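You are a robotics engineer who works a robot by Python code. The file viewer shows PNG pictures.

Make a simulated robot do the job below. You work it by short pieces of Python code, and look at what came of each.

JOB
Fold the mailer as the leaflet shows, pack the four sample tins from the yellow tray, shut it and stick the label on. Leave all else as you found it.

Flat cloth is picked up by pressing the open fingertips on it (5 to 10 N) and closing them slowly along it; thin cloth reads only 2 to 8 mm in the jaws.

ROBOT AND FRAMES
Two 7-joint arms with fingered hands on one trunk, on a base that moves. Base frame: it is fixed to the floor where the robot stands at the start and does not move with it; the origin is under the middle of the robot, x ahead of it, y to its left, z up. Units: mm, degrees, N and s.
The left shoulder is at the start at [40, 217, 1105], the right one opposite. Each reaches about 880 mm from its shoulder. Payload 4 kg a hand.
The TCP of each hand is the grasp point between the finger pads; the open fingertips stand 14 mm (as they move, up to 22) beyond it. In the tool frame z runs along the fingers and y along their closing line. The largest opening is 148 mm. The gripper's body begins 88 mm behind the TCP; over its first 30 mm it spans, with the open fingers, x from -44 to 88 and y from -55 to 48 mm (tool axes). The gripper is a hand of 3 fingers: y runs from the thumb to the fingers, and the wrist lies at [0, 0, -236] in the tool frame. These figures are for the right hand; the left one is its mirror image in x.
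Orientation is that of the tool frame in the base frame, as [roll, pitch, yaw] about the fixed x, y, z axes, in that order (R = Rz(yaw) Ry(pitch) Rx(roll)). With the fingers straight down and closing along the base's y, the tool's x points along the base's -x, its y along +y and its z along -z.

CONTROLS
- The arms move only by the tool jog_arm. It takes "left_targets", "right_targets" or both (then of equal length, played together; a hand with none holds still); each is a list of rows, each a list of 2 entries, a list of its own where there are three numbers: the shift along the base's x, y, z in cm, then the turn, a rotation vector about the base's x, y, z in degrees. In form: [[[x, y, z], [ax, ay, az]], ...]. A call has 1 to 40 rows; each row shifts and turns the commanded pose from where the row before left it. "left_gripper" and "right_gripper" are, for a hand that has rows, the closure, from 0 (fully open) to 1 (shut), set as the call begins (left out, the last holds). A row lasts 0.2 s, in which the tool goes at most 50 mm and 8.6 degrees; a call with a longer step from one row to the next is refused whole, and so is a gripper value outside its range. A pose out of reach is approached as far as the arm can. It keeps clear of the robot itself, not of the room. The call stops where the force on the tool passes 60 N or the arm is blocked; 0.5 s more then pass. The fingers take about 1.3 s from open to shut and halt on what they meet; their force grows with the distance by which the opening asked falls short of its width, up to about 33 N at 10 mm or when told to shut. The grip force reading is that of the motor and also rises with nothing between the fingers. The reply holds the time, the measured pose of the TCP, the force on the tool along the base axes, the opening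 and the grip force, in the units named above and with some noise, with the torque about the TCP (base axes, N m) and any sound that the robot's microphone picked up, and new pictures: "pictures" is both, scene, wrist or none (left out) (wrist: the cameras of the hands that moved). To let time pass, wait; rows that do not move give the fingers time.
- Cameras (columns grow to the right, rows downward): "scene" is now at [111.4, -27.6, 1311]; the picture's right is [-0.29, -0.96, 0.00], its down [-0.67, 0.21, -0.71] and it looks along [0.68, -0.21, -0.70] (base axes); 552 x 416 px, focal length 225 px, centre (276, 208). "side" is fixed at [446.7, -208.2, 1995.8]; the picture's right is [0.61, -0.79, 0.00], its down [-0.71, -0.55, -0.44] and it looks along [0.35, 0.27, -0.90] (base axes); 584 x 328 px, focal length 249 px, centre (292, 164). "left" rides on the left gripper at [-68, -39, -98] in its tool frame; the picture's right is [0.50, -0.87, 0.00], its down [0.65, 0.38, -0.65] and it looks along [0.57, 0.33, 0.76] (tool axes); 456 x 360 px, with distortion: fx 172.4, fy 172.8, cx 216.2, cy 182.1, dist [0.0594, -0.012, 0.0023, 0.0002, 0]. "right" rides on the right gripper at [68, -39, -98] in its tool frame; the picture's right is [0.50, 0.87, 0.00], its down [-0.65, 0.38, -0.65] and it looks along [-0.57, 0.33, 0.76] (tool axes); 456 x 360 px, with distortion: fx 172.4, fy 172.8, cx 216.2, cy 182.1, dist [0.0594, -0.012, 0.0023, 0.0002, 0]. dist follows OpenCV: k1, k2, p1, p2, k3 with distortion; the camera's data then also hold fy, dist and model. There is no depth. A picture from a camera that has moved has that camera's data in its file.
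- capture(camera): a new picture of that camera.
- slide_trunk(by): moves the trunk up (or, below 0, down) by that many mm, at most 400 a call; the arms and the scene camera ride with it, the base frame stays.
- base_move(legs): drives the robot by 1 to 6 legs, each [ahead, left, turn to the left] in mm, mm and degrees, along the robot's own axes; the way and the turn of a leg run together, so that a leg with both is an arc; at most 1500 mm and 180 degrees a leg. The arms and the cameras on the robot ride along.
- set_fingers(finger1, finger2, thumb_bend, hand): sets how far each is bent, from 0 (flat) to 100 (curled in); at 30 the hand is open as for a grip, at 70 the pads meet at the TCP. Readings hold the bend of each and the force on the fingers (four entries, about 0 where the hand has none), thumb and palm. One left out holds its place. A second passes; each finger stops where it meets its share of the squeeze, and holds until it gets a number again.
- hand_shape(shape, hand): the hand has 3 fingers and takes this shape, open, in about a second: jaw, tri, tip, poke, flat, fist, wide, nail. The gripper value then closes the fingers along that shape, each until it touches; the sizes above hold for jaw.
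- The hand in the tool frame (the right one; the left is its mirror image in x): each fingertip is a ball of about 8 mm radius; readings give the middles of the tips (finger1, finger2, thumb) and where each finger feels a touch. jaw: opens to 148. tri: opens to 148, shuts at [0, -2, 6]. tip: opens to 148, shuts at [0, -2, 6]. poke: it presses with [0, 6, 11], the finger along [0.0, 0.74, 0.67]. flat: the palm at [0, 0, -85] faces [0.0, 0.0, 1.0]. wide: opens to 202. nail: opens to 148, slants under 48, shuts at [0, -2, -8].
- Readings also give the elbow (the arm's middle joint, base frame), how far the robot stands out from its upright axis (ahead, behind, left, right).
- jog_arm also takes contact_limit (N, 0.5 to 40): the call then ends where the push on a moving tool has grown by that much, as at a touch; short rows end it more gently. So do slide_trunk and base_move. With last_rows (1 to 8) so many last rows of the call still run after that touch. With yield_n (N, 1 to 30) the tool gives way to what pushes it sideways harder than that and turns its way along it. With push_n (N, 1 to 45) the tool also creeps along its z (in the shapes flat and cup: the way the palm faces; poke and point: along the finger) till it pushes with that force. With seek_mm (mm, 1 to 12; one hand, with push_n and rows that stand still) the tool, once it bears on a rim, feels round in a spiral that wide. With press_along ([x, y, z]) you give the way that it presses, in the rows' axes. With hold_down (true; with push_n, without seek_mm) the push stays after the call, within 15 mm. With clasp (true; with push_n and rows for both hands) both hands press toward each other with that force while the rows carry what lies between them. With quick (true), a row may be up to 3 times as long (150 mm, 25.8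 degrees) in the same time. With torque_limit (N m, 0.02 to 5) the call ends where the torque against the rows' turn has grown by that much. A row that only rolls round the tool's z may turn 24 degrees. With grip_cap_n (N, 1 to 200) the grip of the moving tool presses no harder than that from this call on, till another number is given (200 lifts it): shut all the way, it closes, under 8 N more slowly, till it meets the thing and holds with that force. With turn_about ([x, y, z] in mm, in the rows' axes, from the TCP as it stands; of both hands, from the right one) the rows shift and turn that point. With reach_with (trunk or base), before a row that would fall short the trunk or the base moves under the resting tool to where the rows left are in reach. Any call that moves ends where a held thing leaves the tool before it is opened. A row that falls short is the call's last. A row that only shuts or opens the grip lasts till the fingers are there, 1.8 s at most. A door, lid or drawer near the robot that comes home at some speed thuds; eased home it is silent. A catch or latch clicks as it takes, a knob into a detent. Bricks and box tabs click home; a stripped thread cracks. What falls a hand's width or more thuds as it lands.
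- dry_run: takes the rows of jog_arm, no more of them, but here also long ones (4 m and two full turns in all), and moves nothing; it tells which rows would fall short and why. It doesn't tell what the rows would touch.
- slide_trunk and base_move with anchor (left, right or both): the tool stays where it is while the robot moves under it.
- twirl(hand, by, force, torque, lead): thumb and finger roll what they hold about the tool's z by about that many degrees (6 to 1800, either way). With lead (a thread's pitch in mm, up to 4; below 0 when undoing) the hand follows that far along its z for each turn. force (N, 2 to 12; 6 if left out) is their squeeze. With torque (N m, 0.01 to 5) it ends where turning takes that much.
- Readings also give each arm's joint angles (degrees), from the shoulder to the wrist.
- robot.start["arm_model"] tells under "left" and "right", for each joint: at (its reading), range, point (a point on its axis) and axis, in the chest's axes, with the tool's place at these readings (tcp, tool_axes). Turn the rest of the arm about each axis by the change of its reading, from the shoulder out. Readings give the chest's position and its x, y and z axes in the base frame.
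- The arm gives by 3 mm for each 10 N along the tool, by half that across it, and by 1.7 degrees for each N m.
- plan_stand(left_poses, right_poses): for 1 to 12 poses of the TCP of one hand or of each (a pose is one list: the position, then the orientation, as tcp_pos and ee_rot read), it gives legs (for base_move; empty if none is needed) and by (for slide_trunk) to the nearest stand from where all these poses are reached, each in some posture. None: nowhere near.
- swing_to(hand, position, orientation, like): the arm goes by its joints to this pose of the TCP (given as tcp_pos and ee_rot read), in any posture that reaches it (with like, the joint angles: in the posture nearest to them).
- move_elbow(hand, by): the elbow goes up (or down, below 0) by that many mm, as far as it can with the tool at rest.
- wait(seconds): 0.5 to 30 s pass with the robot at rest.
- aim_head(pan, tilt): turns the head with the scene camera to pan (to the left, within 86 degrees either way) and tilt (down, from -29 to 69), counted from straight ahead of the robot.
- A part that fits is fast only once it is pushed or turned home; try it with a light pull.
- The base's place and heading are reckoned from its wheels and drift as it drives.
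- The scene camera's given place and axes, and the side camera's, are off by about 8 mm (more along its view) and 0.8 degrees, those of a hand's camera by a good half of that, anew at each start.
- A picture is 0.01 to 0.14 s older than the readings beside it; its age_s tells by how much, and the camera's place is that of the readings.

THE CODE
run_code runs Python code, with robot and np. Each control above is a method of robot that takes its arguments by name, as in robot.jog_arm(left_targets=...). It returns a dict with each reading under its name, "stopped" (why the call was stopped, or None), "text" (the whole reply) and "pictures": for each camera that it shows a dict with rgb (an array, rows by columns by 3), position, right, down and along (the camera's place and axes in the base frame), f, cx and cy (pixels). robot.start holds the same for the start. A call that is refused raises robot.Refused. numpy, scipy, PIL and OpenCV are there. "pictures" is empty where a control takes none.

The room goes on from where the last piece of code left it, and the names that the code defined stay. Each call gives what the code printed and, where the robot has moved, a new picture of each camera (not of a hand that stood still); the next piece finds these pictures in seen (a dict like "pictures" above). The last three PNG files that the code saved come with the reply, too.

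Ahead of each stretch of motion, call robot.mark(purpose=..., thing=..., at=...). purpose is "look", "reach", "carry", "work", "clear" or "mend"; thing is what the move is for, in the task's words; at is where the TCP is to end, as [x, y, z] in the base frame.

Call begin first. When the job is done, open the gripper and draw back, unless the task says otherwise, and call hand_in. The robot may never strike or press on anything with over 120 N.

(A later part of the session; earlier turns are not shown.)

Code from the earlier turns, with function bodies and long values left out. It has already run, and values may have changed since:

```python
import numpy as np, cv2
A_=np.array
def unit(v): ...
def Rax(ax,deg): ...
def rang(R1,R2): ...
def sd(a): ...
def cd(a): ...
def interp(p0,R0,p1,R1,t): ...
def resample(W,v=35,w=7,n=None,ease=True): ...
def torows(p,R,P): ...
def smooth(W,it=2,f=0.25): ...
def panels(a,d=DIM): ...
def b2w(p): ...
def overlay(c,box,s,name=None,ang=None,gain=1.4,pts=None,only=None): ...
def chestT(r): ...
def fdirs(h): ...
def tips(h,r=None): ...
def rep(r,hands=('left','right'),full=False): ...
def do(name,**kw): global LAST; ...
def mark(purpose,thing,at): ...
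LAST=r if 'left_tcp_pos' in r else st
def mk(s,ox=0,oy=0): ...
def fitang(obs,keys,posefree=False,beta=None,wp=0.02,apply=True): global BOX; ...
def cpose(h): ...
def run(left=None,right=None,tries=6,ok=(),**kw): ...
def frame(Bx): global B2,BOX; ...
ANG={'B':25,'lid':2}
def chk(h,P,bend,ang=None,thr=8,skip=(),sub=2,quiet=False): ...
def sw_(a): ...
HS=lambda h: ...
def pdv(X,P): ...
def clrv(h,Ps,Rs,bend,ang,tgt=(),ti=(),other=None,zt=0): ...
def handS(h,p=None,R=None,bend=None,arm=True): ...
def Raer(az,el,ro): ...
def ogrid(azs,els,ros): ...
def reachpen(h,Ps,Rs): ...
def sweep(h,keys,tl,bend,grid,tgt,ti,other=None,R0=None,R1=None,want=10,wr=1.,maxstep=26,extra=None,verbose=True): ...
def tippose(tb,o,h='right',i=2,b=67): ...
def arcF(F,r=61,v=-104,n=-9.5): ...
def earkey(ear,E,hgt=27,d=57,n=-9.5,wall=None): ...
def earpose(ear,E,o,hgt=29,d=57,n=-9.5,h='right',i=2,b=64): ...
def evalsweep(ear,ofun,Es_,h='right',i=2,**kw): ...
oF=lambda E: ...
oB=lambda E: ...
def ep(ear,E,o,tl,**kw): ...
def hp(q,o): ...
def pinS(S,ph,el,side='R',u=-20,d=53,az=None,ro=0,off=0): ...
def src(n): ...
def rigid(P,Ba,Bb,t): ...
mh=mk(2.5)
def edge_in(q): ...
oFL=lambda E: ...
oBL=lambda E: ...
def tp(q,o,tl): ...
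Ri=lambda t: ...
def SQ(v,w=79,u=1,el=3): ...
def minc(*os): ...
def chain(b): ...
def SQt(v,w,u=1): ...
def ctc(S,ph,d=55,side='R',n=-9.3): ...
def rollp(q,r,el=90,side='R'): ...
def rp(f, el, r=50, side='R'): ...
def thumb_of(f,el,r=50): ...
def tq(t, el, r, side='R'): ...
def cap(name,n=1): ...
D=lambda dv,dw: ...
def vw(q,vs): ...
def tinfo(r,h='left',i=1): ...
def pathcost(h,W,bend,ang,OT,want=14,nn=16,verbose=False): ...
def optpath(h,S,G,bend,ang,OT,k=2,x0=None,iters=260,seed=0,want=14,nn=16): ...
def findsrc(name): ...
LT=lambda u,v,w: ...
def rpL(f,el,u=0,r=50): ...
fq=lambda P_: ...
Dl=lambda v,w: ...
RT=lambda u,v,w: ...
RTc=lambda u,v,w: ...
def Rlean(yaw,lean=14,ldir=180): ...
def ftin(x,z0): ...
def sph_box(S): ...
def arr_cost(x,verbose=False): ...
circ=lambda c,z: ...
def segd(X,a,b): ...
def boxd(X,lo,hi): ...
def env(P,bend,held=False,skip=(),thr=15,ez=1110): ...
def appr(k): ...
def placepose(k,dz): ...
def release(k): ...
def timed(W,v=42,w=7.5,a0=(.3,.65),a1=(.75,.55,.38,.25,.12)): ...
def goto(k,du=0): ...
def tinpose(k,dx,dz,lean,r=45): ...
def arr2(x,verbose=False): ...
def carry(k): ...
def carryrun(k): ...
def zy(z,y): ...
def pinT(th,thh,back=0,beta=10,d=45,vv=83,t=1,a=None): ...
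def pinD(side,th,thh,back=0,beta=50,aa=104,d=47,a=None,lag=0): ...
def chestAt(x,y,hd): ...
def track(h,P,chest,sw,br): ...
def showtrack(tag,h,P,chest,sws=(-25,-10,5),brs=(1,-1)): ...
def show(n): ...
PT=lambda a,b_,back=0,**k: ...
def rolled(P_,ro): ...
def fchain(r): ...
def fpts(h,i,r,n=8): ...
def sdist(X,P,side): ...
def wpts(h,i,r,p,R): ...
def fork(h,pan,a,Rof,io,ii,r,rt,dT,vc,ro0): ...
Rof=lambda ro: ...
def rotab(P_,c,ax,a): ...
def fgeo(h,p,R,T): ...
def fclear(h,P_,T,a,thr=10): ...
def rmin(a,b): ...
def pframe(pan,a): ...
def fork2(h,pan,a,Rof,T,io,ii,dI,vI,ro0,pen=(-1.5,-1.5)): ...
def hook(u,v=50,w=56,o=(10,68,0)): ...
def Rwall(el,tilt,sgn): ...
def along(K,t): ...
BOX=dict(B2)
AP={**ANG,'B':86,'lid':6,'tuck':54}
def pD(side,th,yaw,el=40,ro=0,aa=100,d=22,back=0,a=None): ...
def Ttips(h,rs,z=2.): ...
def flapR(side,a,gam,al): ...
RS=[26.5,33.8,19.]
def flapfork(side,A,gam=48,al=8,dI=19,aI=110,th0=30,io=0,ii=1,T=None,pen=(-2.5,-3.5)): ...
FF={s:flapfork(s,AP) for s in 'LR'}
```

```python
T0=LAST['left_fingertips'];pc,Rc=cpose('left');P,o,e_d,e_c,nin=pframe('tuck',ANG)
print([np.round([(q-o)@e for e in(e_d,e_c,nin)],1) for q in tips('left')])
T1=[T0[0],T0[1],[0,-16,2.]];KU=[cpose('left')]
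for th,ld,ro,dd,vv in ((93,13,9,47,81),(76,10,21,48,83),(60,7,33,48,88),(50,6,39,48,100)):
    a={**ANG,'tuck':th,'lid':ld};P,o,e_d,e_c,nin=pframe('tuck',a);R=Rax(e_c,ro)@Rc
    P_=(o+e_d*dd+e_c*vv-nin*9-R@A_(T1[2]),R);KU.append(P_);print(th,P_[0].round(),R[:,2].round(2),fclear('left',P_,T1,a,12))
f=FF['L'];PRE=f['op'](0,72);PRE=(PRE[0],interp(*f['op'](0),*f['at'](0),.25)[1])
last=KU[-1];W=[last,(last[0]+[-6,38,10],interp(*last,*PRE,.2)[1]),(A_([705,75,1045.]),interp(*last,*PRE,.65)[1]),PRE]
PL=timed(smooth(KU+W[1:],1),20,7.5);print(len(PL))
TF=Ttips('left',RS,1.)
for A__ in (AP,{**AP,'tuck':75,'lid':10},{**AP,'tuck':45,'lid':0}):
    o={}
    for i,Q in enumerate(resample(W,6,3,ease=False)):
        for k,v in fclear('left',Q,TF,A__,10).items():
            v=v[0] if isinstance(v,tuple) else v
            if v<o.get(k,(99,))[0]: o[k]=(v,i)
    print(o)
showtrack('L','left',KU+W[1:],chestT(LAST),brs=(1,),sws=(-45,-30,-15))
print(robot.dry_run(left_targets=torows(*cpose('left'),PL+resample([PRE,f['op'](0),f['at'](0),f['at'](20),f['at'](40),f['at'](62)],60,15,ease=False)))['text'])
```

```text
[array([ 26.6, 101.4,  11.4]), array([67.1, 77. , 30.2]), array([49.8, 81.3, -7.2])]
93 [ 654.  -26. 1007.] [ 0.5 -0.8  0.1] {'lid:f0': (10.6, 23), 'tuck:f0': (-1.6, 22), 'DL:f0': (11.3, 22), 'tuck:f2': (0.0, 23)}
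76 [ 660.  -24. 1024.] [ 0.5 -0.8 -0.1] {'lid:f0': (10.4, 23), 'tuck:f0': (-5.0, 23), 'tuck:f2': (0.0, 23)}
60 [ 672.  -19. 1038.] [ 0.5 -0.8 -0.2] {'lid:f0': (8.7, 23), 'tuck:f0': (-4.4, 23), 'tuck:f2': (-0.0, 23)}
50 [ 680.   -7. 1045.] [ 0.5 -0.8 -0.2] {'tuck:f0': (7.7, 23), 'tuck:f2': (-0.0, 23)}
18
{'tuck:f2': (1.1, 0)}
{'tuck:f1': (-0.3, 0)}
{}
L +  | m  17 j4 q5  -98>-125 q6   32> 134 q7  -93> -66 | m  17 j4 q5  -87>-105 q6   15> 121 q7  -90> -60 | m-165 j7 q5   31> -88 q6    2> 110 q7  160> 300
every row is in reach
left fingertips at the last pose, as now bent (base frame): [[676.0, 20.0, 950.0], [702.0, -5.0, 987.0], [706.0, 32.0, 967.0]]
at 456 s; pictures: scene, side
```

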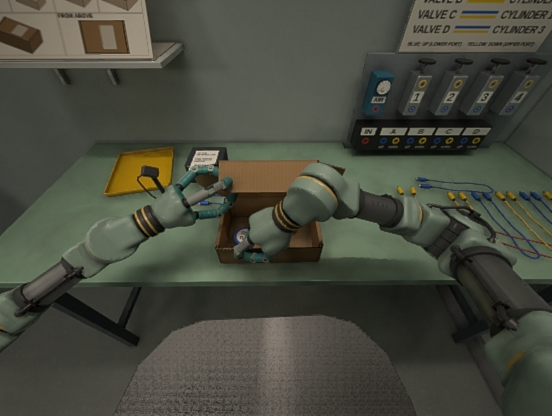

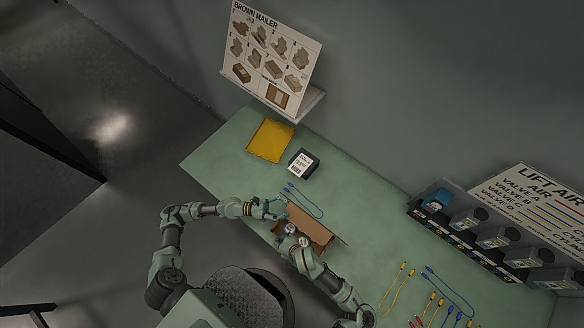

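```python
KU=[cpose('left')]
for th,ld,ro,dd,vv in ((93,13,11,47,81),(76,10,27,48,83),(60,7,39,48,88),(50,6,43,48,100)):
    a={**ANG,'tuck':th,'lid':ld};P,o,e_d,e_c,nin=pframe('tuck',a);R=Rax(e_c,ro)@Rc
    KU.append((o+e_d*dd+e_c*vv-nin*9-R@A_(T1[2]),R))
def prep(f): Q=f['op'](0,72);return (Q[0],interp(*f['op'](0),*f['at'](0),.25)[1])
PRE={s:prep(FF[s]) for s in 'LR'}
last=KU[-1];WL=[last,(last[0]+[-8,40,10],interp(*last,*PRE['L'],.2)[1]),(A_([705,78,1045.]),interp(*last,*PRE['L'],.65)[1]),PRE['L']]
p0,R0=cpose('right');Q=PRE['R']
WR=[(p0,R0),(p0+[-5,-20,55],R0),(A_([585,-250,990.]),interp(p0,R0,*Q,.35)[1]),(A_([690,-335,1040.]),interp(p0,R0,*Q,.85)[1]),Q]
PR=[(p0,R0)]+timed(smooth(WR,2),42,7.5,a0=(.1,.3,.65));o=chk('right',PR[2:],[56]*3,ang=AP,thr=15)
PL2=resample(smooth(WL,2),n=len(PR))
print(len(PR),robot.dry_run(right_targets=torows(p0,R0,PR+resample([Q,FF['R']['op'](0),FF['R']['at'](0),FF['R']['at'](20),FF['R']['at'](40),FF['R']['at'](62)],60,15,ease=False)))['text'][:200])
mark('clear','mailer tuck flap',KU[-1][0])
r=run(left=timed(smooth(KU,1),13,7,a0=(.5,),a1=(.8,)),check=True)
cl=cap('left',2);overlay(cl,(0,0,456,360),2.5,'l.png',ang=AP,only=['lid','tuck','DL'],gain=2)
```

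```text
chk right 14 {'F:tip0': (8.3, 1.5), 'F:f0.2': (9.1, 1.0), 'F:f0.1': (12.8, 0.0), 'DR:tip1': (13.9, 13.0)}
16 every row is in reach
right fingertips at the last pose, as now bent (base frame): [[689.0, -251.0, 959.0], [695.0, -246.0, 966.0], [701.0, -259.0, 964.0]]
t 458.3 stopped: None
  left p [678.7, -8.2, 1044.0] rot [-105.2, 12.2, -155.0] F [-0.5, -1.2, -2.3] T [-0.05, 0.13, 0.03] w 22.0 gf 4.0 bend [61.0, 57.0, 64.0] ff [5.3, 0.1, 0.0, 0.0, 2.9, 0.0]
    q [53.6, 50.5, -38.7, 120.1, -106.8, 51.3, -32.6] elbow [404.8, 382.0, 977.6] tips(box) [[56.0, 121.4, 227.6], [12.0, 96.6, 219.0], [36.1, 101.3, 252.2]]
  >> left_touch: [[-23.4, 14.0, -0.5], -, [3.3, -7.0, 0.7]]
  >> right_touch: [-, -, [-0.4, -4.8, 5.9]]
  >> left joints allow a turn about the tool's z of: [140.0, -250.0]
   cmd-meas left [0.2 1.  1.2] 0.8
at 458 s; pictures: scene, left, side, l.png
```

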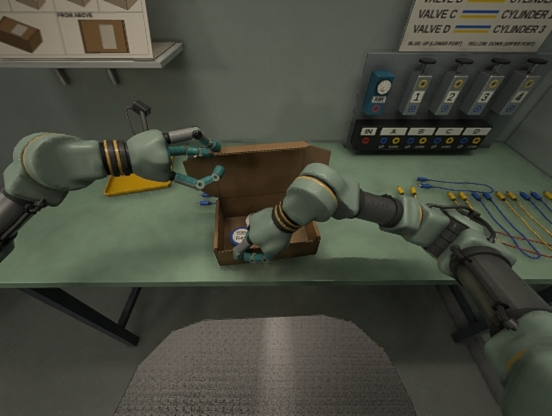

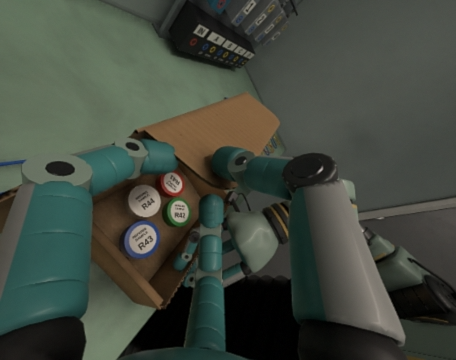

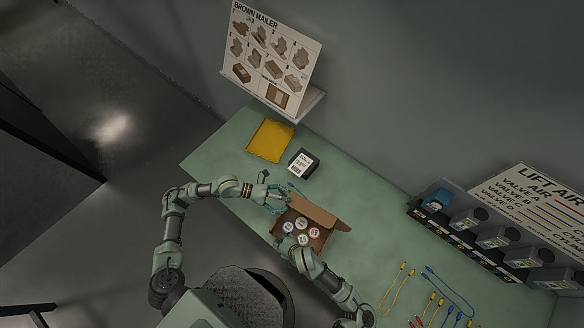

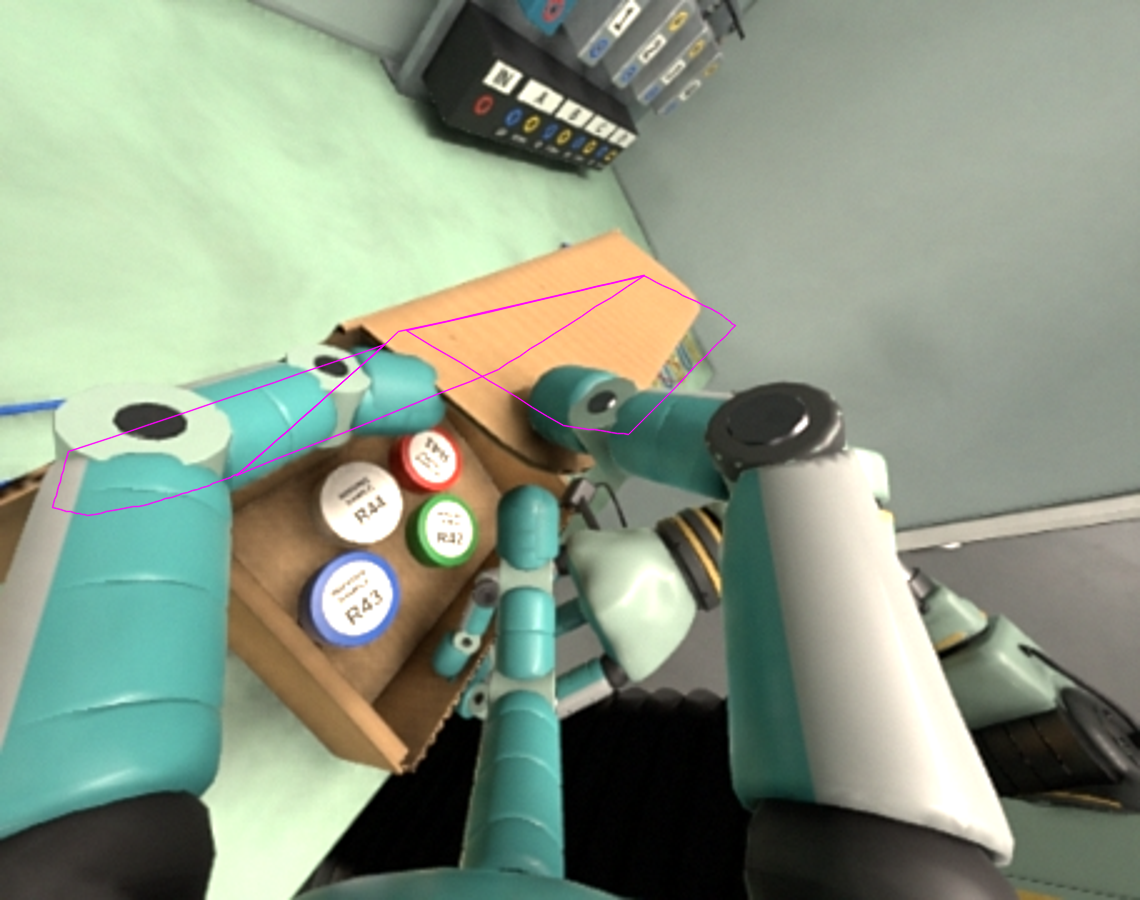

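```python
r=do('set_fingers',hand='left',finger1=60,finger2=57,thumb_bend=56);rep(r);print(r['left_fingertips'])
cs=cap('scene',4);cd_=cap('side',4);cl=cap('left',3)
overlay(cs,(180,100,350,270),6.5,'s.png',ang=False)
overlay(cl,(0,0,456,360),2.5,'l.png',ang=False,gain=2)
overlay(cd_,(265,165,365,270),11,'d.png',ang=False,gain=1.6)
```

```text
t 460.7 stopped: None
  left p [677.4, -9.8, 1046.3] rot [-105.0, 12.6, -154.8] F [-0.8, -0.6, 0.9] T [-0.01, -0.03, 0.01] w 38.3 gf 0.4 bend [61.0, 56.0, 53.0] ff [0.0, 0.0, 0.0, 0.0, 1.2, 0.0]
    q [53.7, 50.4, -38.7, 120.4, -107.3, 51.2, -32.3] elbow [404.8, 382.0, 977.6] tips(box) [[55.5, 117.7, 231.4], [14.0, 92.1, 219.0], [33.6, 92.1, 273.6]]
  right p [554.0, -57.3, 864.5] rot [-173.2, 34.9, -84.1] F [0.8, 1.0, -1.1] T [0.0, 0.01, 0.01] w 2.4 gf 14.2 bend [71.0, 71.0, 68.0] ff [0.0, 0.1, 0.0, 0.0, 13.3, 0.0]
    q [64.2, 25.8, -67.6, 122.8, -134.7, 89.7, 59.3] elbow [507.3, -455.6, 969.1] tips(box) [[-89.3, 51.3, 53.5], [-90.9, 61.4, 59.3], [-77.4, 58.3, 57.4]]
  >> left_mean force: [-0.23, 0.14, -0.27]
  >> left_touch: [-, -, [-3.6, -26.6, 4.5]]
  >> right_mean force: [0.47, 0.02, 0.24]
  >> right_touch: [-, -, [0.4, -4.3, 5.4]]
[[-21.3, 17.1, 1.7], [28.8, 17.4, 6.4], [-0.2, -32.6, 2.0]]
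at 462 s; pictures: scene, left, side, s.png, l.png, d.png
```

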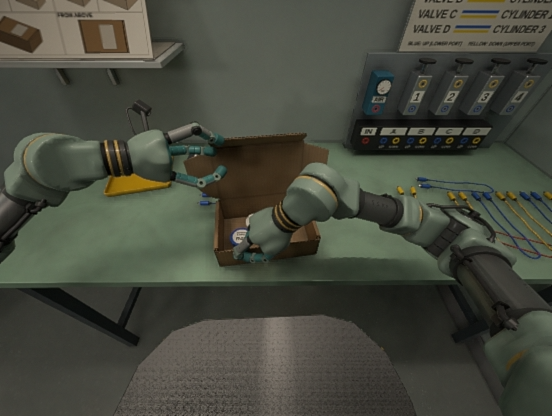

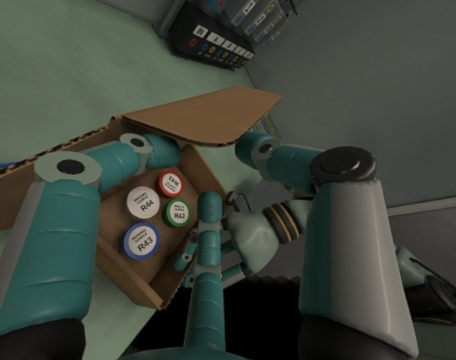

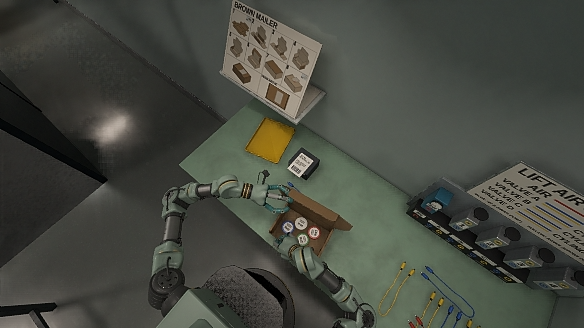

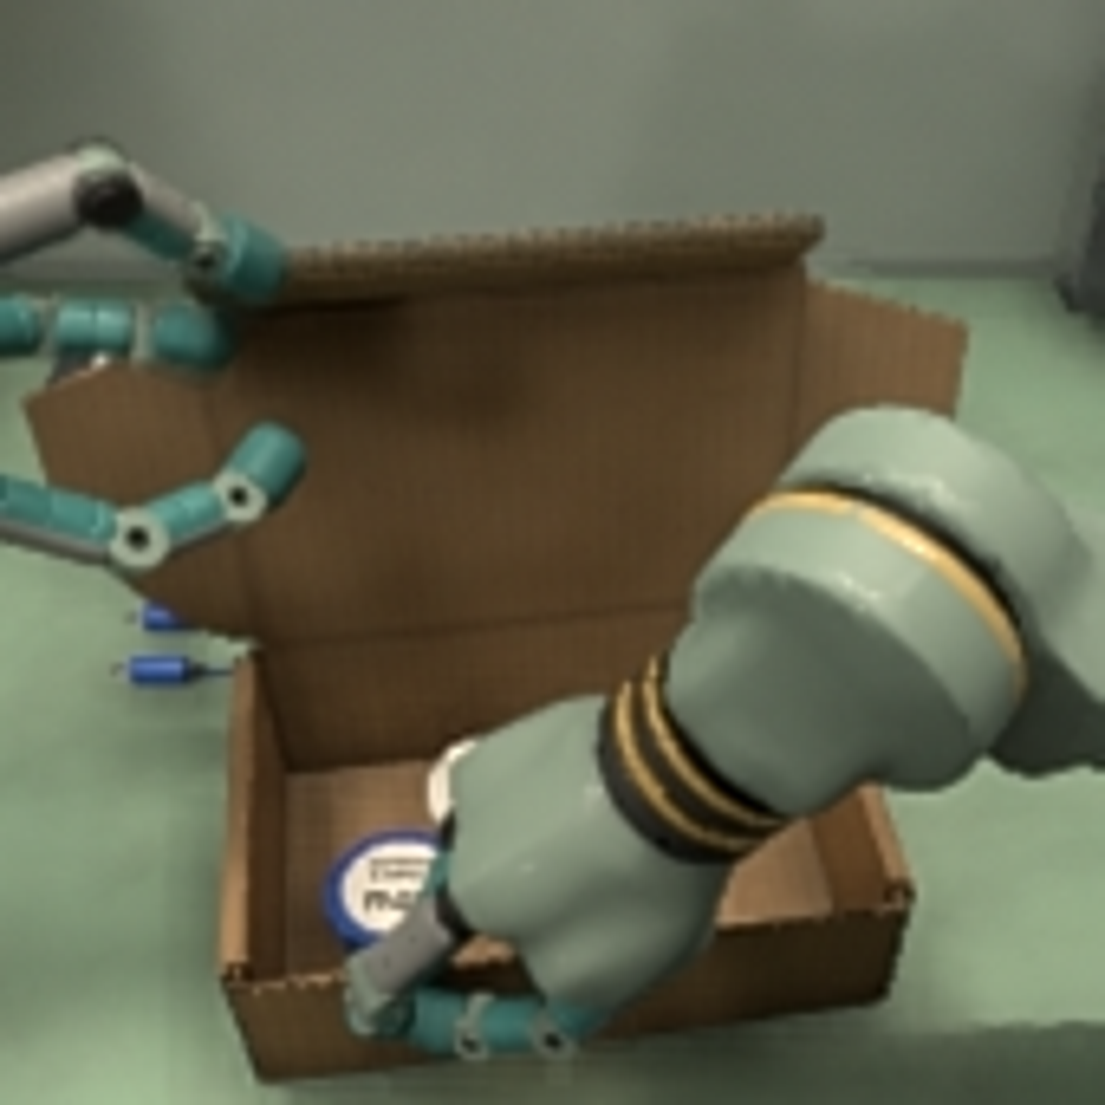

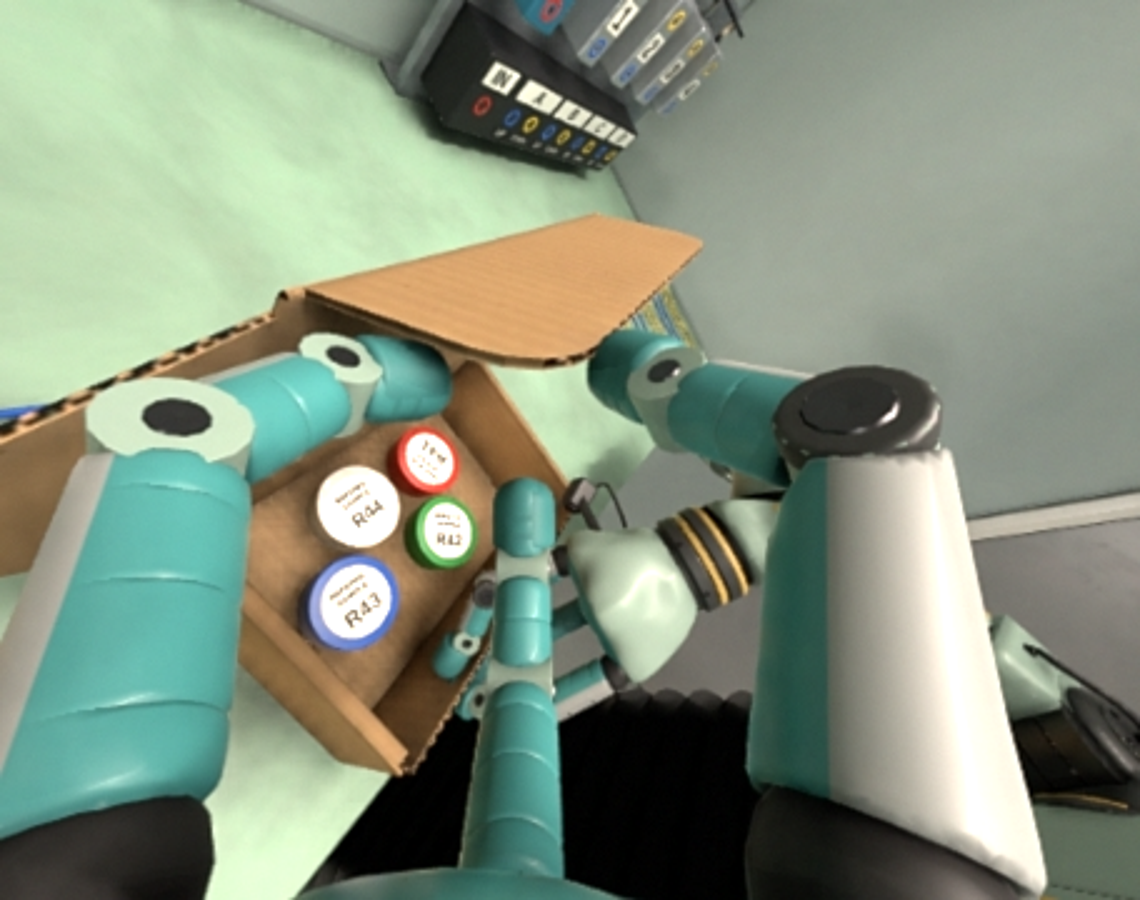

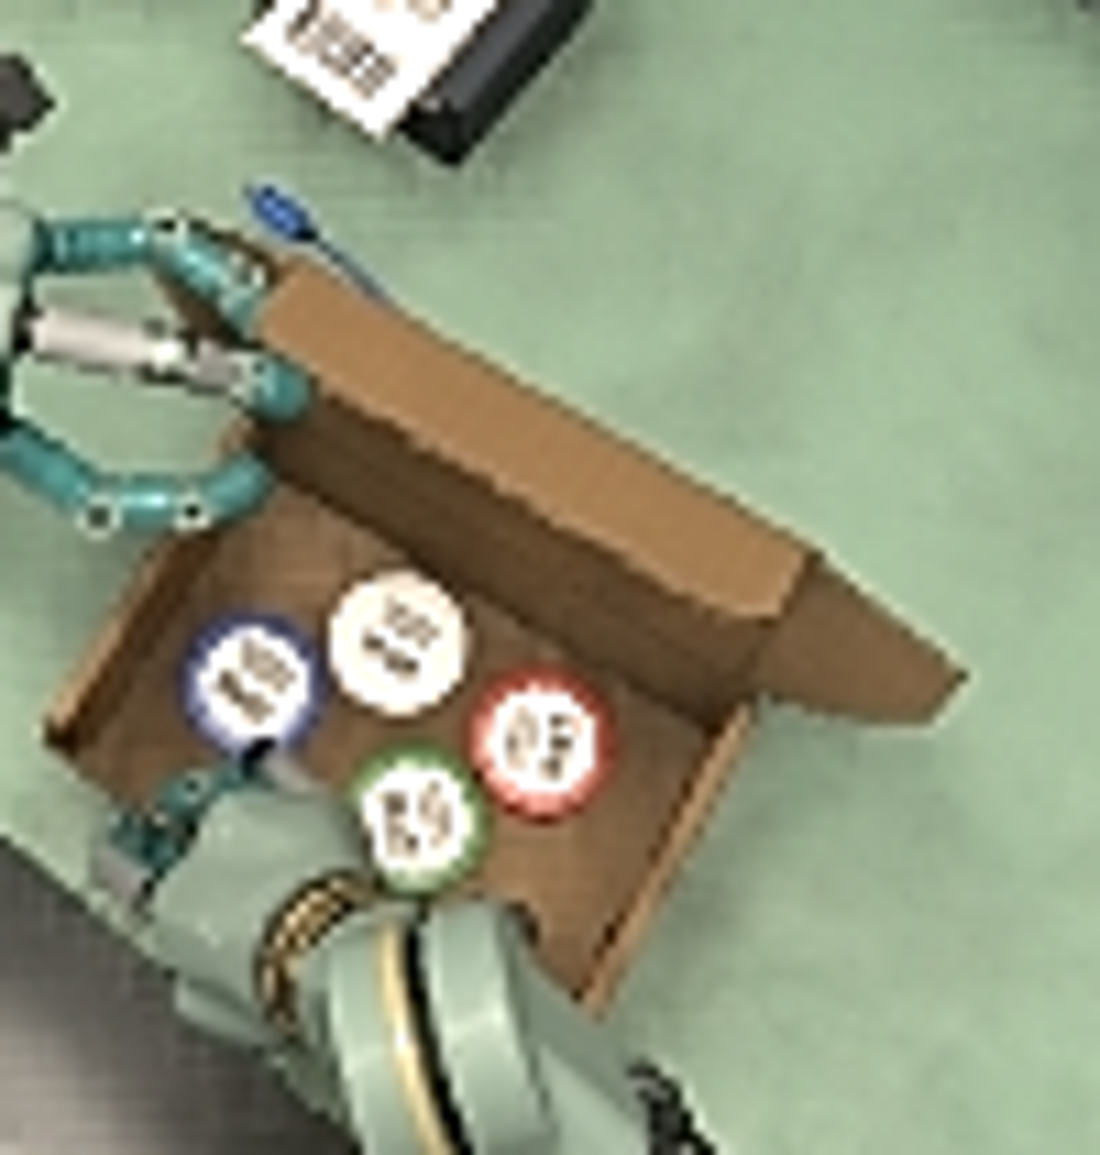

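```python
ms=mk(6.5,180,100)
ANG.update(B=85,lid=0,tuck=55)
obs=[(cs,ms,{'Df_R':(969,325),'Df_L':(22,403),'Lf_R':(808,262),'T_R':(785,216),'Ft_R':(912,905),'Ft_L':(224,992),'C_FR':(888,1000),'C_FL':(262,1081)}),
 (cl,mh,{'Lf_R':(598,214),'Lf_L':(281,293),'T_R':(703,243),'St_BR':(478,362),'C_FL':(338,760),'Ft_L':(400,778)})]
x=fitang(obs,['lid','tuck','F','DL','DR'],posefree=True,apply=True);frame(BOX);print(BOX,ANG)
overlay(cs,(180,100,350,270),6.5,'s.png',only=['F','B','lid','tuck','DL','DR','SL','SR'])
overlay(cl,(0,0,456,360),2.5,'l.png',only=['F','B','lid','tuck','DL','DR','SL','SR'],gain=2)
print(b2w(panels(ANG)['base']).round())
```

```text
{'lid': -1.5, 'tuck': 51.4, 'F': 84.3, 'DL': 9.1, 'DR': 2.3} dpose [ 6.3 10.5  6.7  0. ] rms 1.1
{'c': array([ 646.5, -102.8,  803. ]), 'yaw': np.float64(5.372861738954178)} {'B': 85, 'lid': -1.5, 'F': 84.3, 'FL': 90, 'BR': 90, 'BL': 90, 'FR': 90, 'SR': 90, 'IR': 180, 'DR': 2.3, 'DL': 9.1, 'SL': 90, 'IL': 180, 'tuck': 51.4}
[[ 582. -229.  803.]
 [ 734. -215.  803.]
 [ 711.   23.  803.]
 [ 559.    9.  803.]]
at 462 s; pictures: s.png, l.png
```

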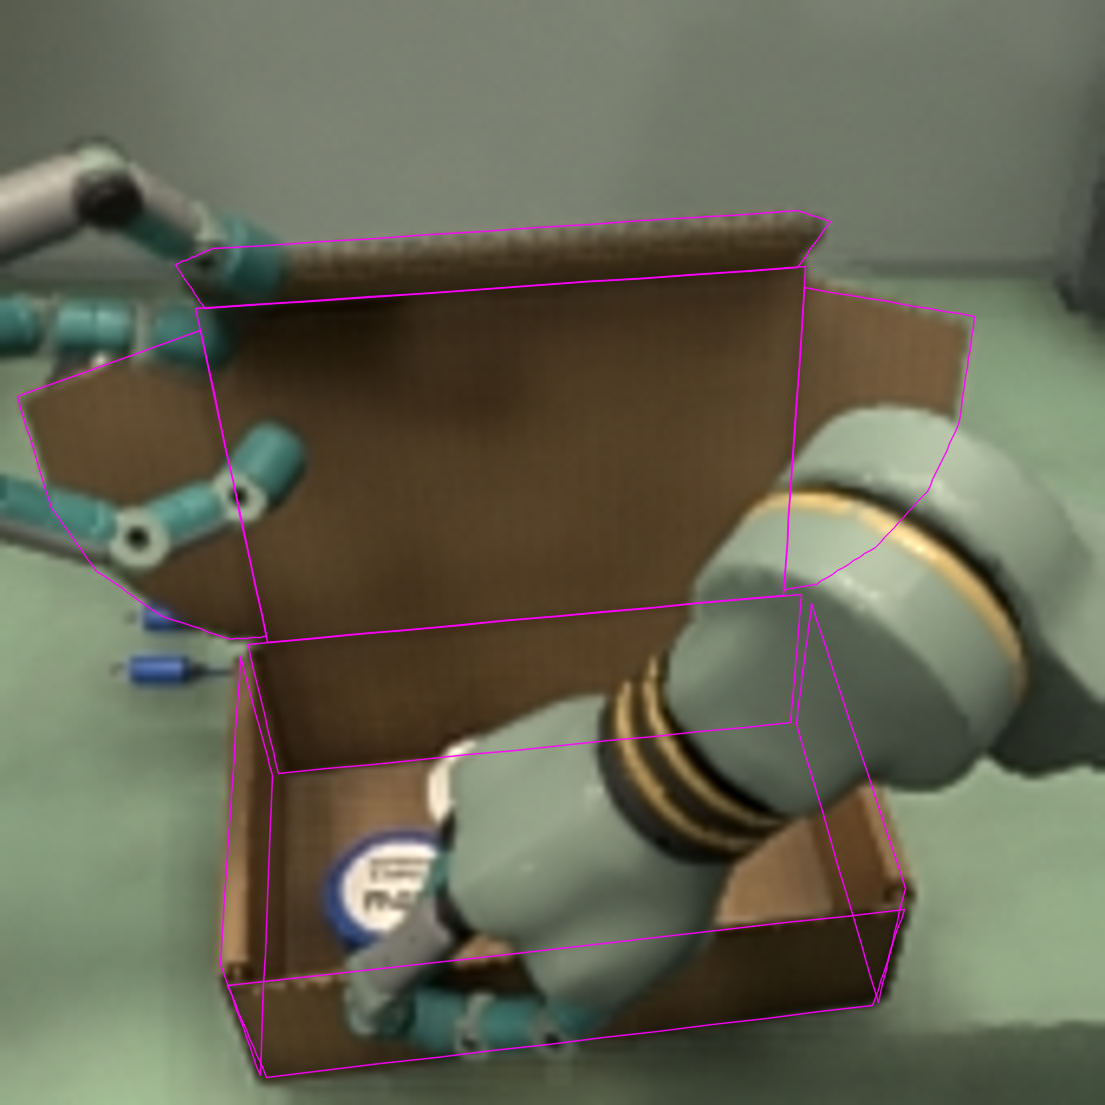

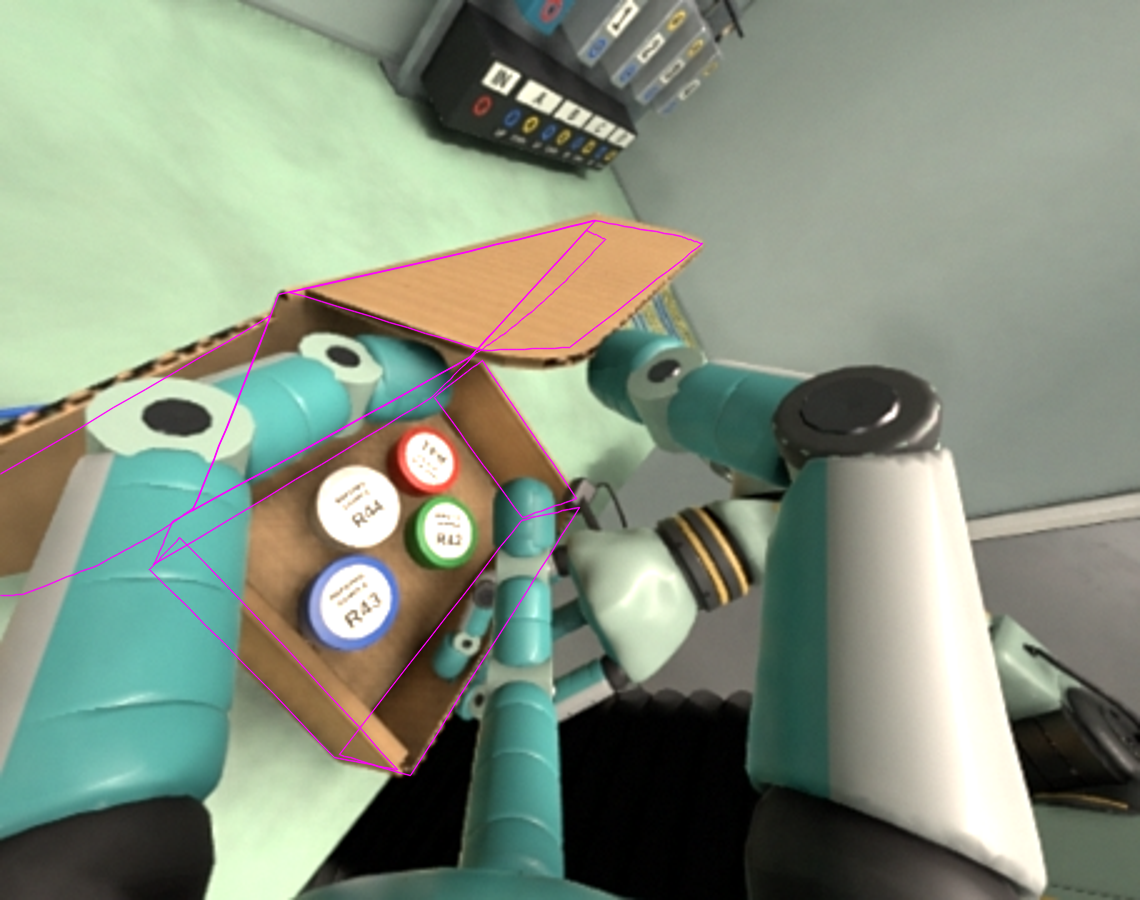

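```python
ANG.update(DL=2,DR=2,tuck=53);AP=dict(ANG)
TL=LAST['left_fingertips'];TR=[[-t[0],t[1],t[2]] for t in TL]
FF={'L':flapfork('L',AP,T=TL),'R':flapfork('R',AP,T=TR)}
for s,f in FF.items(): print(s,f['x'].round(),f['inf'],f['best'])
PRE={s:prep(FF[s]) for s in 'LR'}
last=cpose('left');Q=PRE['L']
WL=[last,(last[0]+[-14,40,8],interp(*last,*Q,.15)[1]),(Q[0]+[-35,2,32],interp(*last,*Q,.65)[1]),Q]
p0,R0=cpose('right');Q=PRE['R']
WR=[(p0,R0),(p0-R0[:,2]*62,R0),(A_([600,-250,990.]),interp(p0,R0,*Q,.35)[1]),(Q[0]+[-45,-28,28],interp(p0,R0,*Q,.85)[1]),Q]
PR=timed(smooth(WR,2),42,7.5);PL=timed(smooth(WL,2),12,7.5);n=max(len(PR),len(PL));PL=PL+[PL[-1]]*(n-len(PL));PR=PR+[PR[-1]]*(n-len(PR))
def fchk(h,P,T,a,thr=10):
    o={}
    for i,Q in enumerate(resample([cpose(h)]+P,6,3,ease=False)):
        for k,v in fclear(h,Q,T,a,thr).items():
            v=v[0] if isinstance(v,tuple) else v
            if v<o.get(k,(99,))[0]: o[k]=(v,i)
    print('  fchk',h,o);return o
o1=fchk('left',PL,TL,AP);o2=fchk('right',PR,TR,AP);print(n,PRE['L'][0],PRE['R'][0])
for h,s,P in (('left','L',PL),('right','R',PR)):
    f=FF[s];print(robot.dry_run(**{h+'_targets':torows(*cpose(h),P+resample([PRE[s],f['op'](0),f['at'](0),f['at'](20),f['at'](40),f['at'](62)],60,15,ease=False))})['text'][:150])
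```

```text
L [  5. -13.] {'res': 0.0, 'out': (19, [67, 81, -7]), 'tipo': [54, 76, -7], 'inn': (23, [19, 110, 5]), 'oth': {}} (np.float64(12.484366951416773), 8, 54)
R [  5. -13.] {'res': 0.0, 'out': (19, [67, 81, -7]), 'tipo': [54, 76, -7], 'inn': (23, [19, 110, 5]), 'oth': {}} (np.float64(12.484366951366278), 8, 54)
  fchk left {'tuck:f0': (9.4, 0), 'tuck:f2': (5.1, 0)}
  fchk right {}
19 [ 744.1  107.4 1017.3] [ 781.6 -291.1 1017.3]
every row is in reach
left fingertips at the last pose, as now bent (base frame): [[681.0, 38.0, 956.0], [711.0, 14.0, 989.0], [720.0, 65.0, 972.0]]
right hand would fall short: row 13, 14, 15, 16, 17, 18, 19 (row 13: the arm is stretched; short by 3.0 mm and 1.0 degrees; another posture of the arm
at 462 s; pictures: scene, side
```

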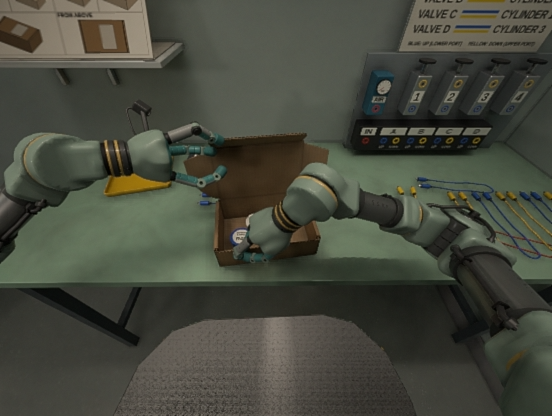

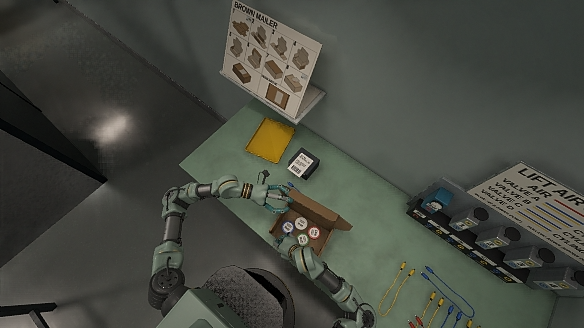

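```python
import re
exec(findsrc('flapfork')[1].replace('range(10,56,4)','range(24,37,4)'))
AL={'L':7,'R':-5}
FF={'L':flapfork('L',AP,T=TL,al=AL['L']),'R':flapfork('R',AP,T=TR,al=AL['R'])}
for s,f in FF.items(): print(s,f['x'].round(),f['inf'],f['best'],fclear(f['h'],f['at'](62),f['T'],{**AP,f['pan']:62},14))
PRE={s:FF[s]['op'](0,70) for s in 'LR'}
last=cpose('left');Q=PRE['L']
WL=[last,(last[0]+[-14,40,8],interp(*last,*Q,.15)[1]),(Q[0]+[-35,2,32],interp(*last,*Q,.65)[1]),Q]
p0,R0=cpose('right');Q=PRE['R']
WR=[(p0,R0),(p0-R0[:,2]*62,R0),(A_([600,-250,990.]),interp(p0,R0,*Q,.35)[1]),(Q[0]+[-45,-25,30],interp(p0,R0,*Q,.85)[1]),Q]
PR=timed(smooth(WR,2),42,7.5);PL=timed(smooth(WL,2),12,7.5);n=max(len(PR),len(PL));PL=resample(smooth(WL,2),n=n);PR=PR+[PR[-1]]*(n-len(PR))
o1=fchk('left',PL,TL,AP);o2=fchk('right',PR,TR,AP);print(n,PRE['L'][0],PRE['R'][0]);good=True
for h,s,P in (('left','L',PL),('right','R',PR)):
    f=FF[s];t=robot.dry_run(**{h+'_targets':torows(*cpose(h),P+resample([PRE[s],f['op'](0),f['at'](0),f['at'](20),f['at'](40),f['at'](62)],60,15,ease=False))})['text'];print(t[:150]);good&='every row' in t
if good and minc(o1,o2)>4:
    mark('reach','mailer dust flaps',FF['R']['at'](0)[0])
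    r=do('set_fingers',hand='right',finger1=60,finger2=57,thumb_bend=55);rep(r,['right']);print(r['right_fingertips'])
    r=run(left=PL,right=PR,check=True,grip_cap_n=25);print(r['left_fingertips'],r['right_fingertips'])
    cs=cap('scene',6);cl=cap('left',4);cr=cap('right',4)
    overlay(cs,(170,100,350,270),6.3,'s.png',only=['F','B','lid','tuck','DL','DR','SL','SR'])
    overlay(cl,(0,0,456,360),2.5,'l.png',only=['F','B','lid','tuck','DL','DR','SL'],gain=2)
    overlay(cr,(0,0,456,360),2.5,'r.png',only=['F','B','lid','tuck','DL','DR','SR'],gain=2)
```

```text
L [  6. -13.] {'res': 0.0, 'out': (19, [67, 81, -7]), 'tipo': [54, 76, -7], 'inn': (23, [19, 110, 6]), 'oth': {}} (np.float64(8.996079131156426), 4, 36) {'DL:f0': (-2.5, 19), 'lid:f1': (10.8, 23), 'tuck:f1': (13.8, 8), 'DL:f1': (-3.5, 23)}
R [  5. -16.] {'res': 0.0, 'out': (19, [68, 83, -7]), 'tipo': [55, 78, -8], 'inn': (23, [19, 110, 5]), 'oth': {}} (np.float64(9.145985246924534), 5, 36) {'DR:f0': (-2.5, 19), 'lid:f1': (10.8, 23), 'tuck:f1': (13.6, 8), 'DR:f1': (-3.5, 23)}
  fchk left {'tuck:f0': (9.4, 0), 'tuck:f2': (5.0, 0)}
  fchk right {}
19 [ 747.   106.4 1015.8] [ 773.2 -292.9 1020.5]
every row is in reach
left fingertips at the last pose, as now bent (base frame): [[681.0, 39.0, 956.0], [711.0, 14.0, 989.0], [720.0, 65.0, 973.0]]
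every row is in reach
right fingertips at the last pose, as now bent (base frame): [[724.0, -238.0, 970.0], [729.0, -231.0, 976.0], [736.0, -244.0, 97
t 463.1 stopped: None
  right p [553.4, -57.3, 862.8] rot [-173.3, 35.0, -84.1] F [0.2, 0.2, -0.5] T [0.04, 0.01, -0.03] w 37.6 gf 0.0 bend [61.0, 62.0, 55.0] ff [0.0, 0.0, 0.1, 0.1, 0.0, 0.0]
    q [64.2, 25.7, -67.6, 122.8, -134.7, 89.7, 59.3] elbow [507.3, -455.6, 969.1] tips(box) [[-100.9, 40.0, 41.5], [-99.4, 73.0, 66.3], [-52.6, 55.8, 58.8]]
  >> left_mean force: [-0.12, 0.27, 0.13]
  >> right_mean force: [-0.06, 0.13, -0.32]
[[21.9, 13.3, 5.5], [-19.4, 11.4, 4.3], [-0.6, -35.4, 5.8]]
t 468.2 stopped: None
  left p [745.9, 102.5, 1015.4] rot [-146.0, -38.2, -145.2] F [-0.4, 0.4, 0.1] T [0.03, -0.02, 0.03] w 37.2 gf 0.0 bend [60.0, 56.0, 56.0] ff [0.0, 0.1, 0.0, 0.1, 0.1, 0.1]
    q [87.2, 38.6, -66.4, 55.2, -95.2, 118.0, -58.8] elbow [496.6, 316.4, 1102.0] tips(box) [[123.4, 207.0, 188.4], [85.0, 188.8, 218.4], [141.0, 172.6, 223.1]]
  right p [771.5, -291.3, 1021.4] rot [-141.4, 30.5, -26.0] F [1.0, -0.2, -0.1] T [-0.01, 0.03, 0.01] w 38.3 gf 0.0 bend [60.0, 56.0, 55.0] ff [0.1, 0.0, 0.0, 0.0, 0.0, 0.0]
    q [90.1, 32.8, -68.9, 47.7, -96.5, 117.5, -70.5] elbow [515.3, -498.3, 1116.6] tips(box) [[113.8, -211.8, 196.4], [74.0, -190.3, 220.4], [130.9, -176.8, 233.5]]
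  >> left joints allow a turn about the tool's z of: [110.0, -230.0]
  >> right joints allow a turn about the tool's z of: [250.0, -100.0]
   cmd-meas left [1.1 3.9 0.4] 0.6
   cmd-meas right [ 1.7 -1.6 -0.9] 0.3
[[-23.0, 13.4, 5.9], [28.8, 17.4, 6.4], [-0.3, -33.3, 5.7]] [[21.9, 13.3, 5.5], [-29.2, 16.6, 5.8], [0.0, -35.8, 6.2]]
at 468 s; pictures: scene, right, left, side, s.png, l.png, r.png
```

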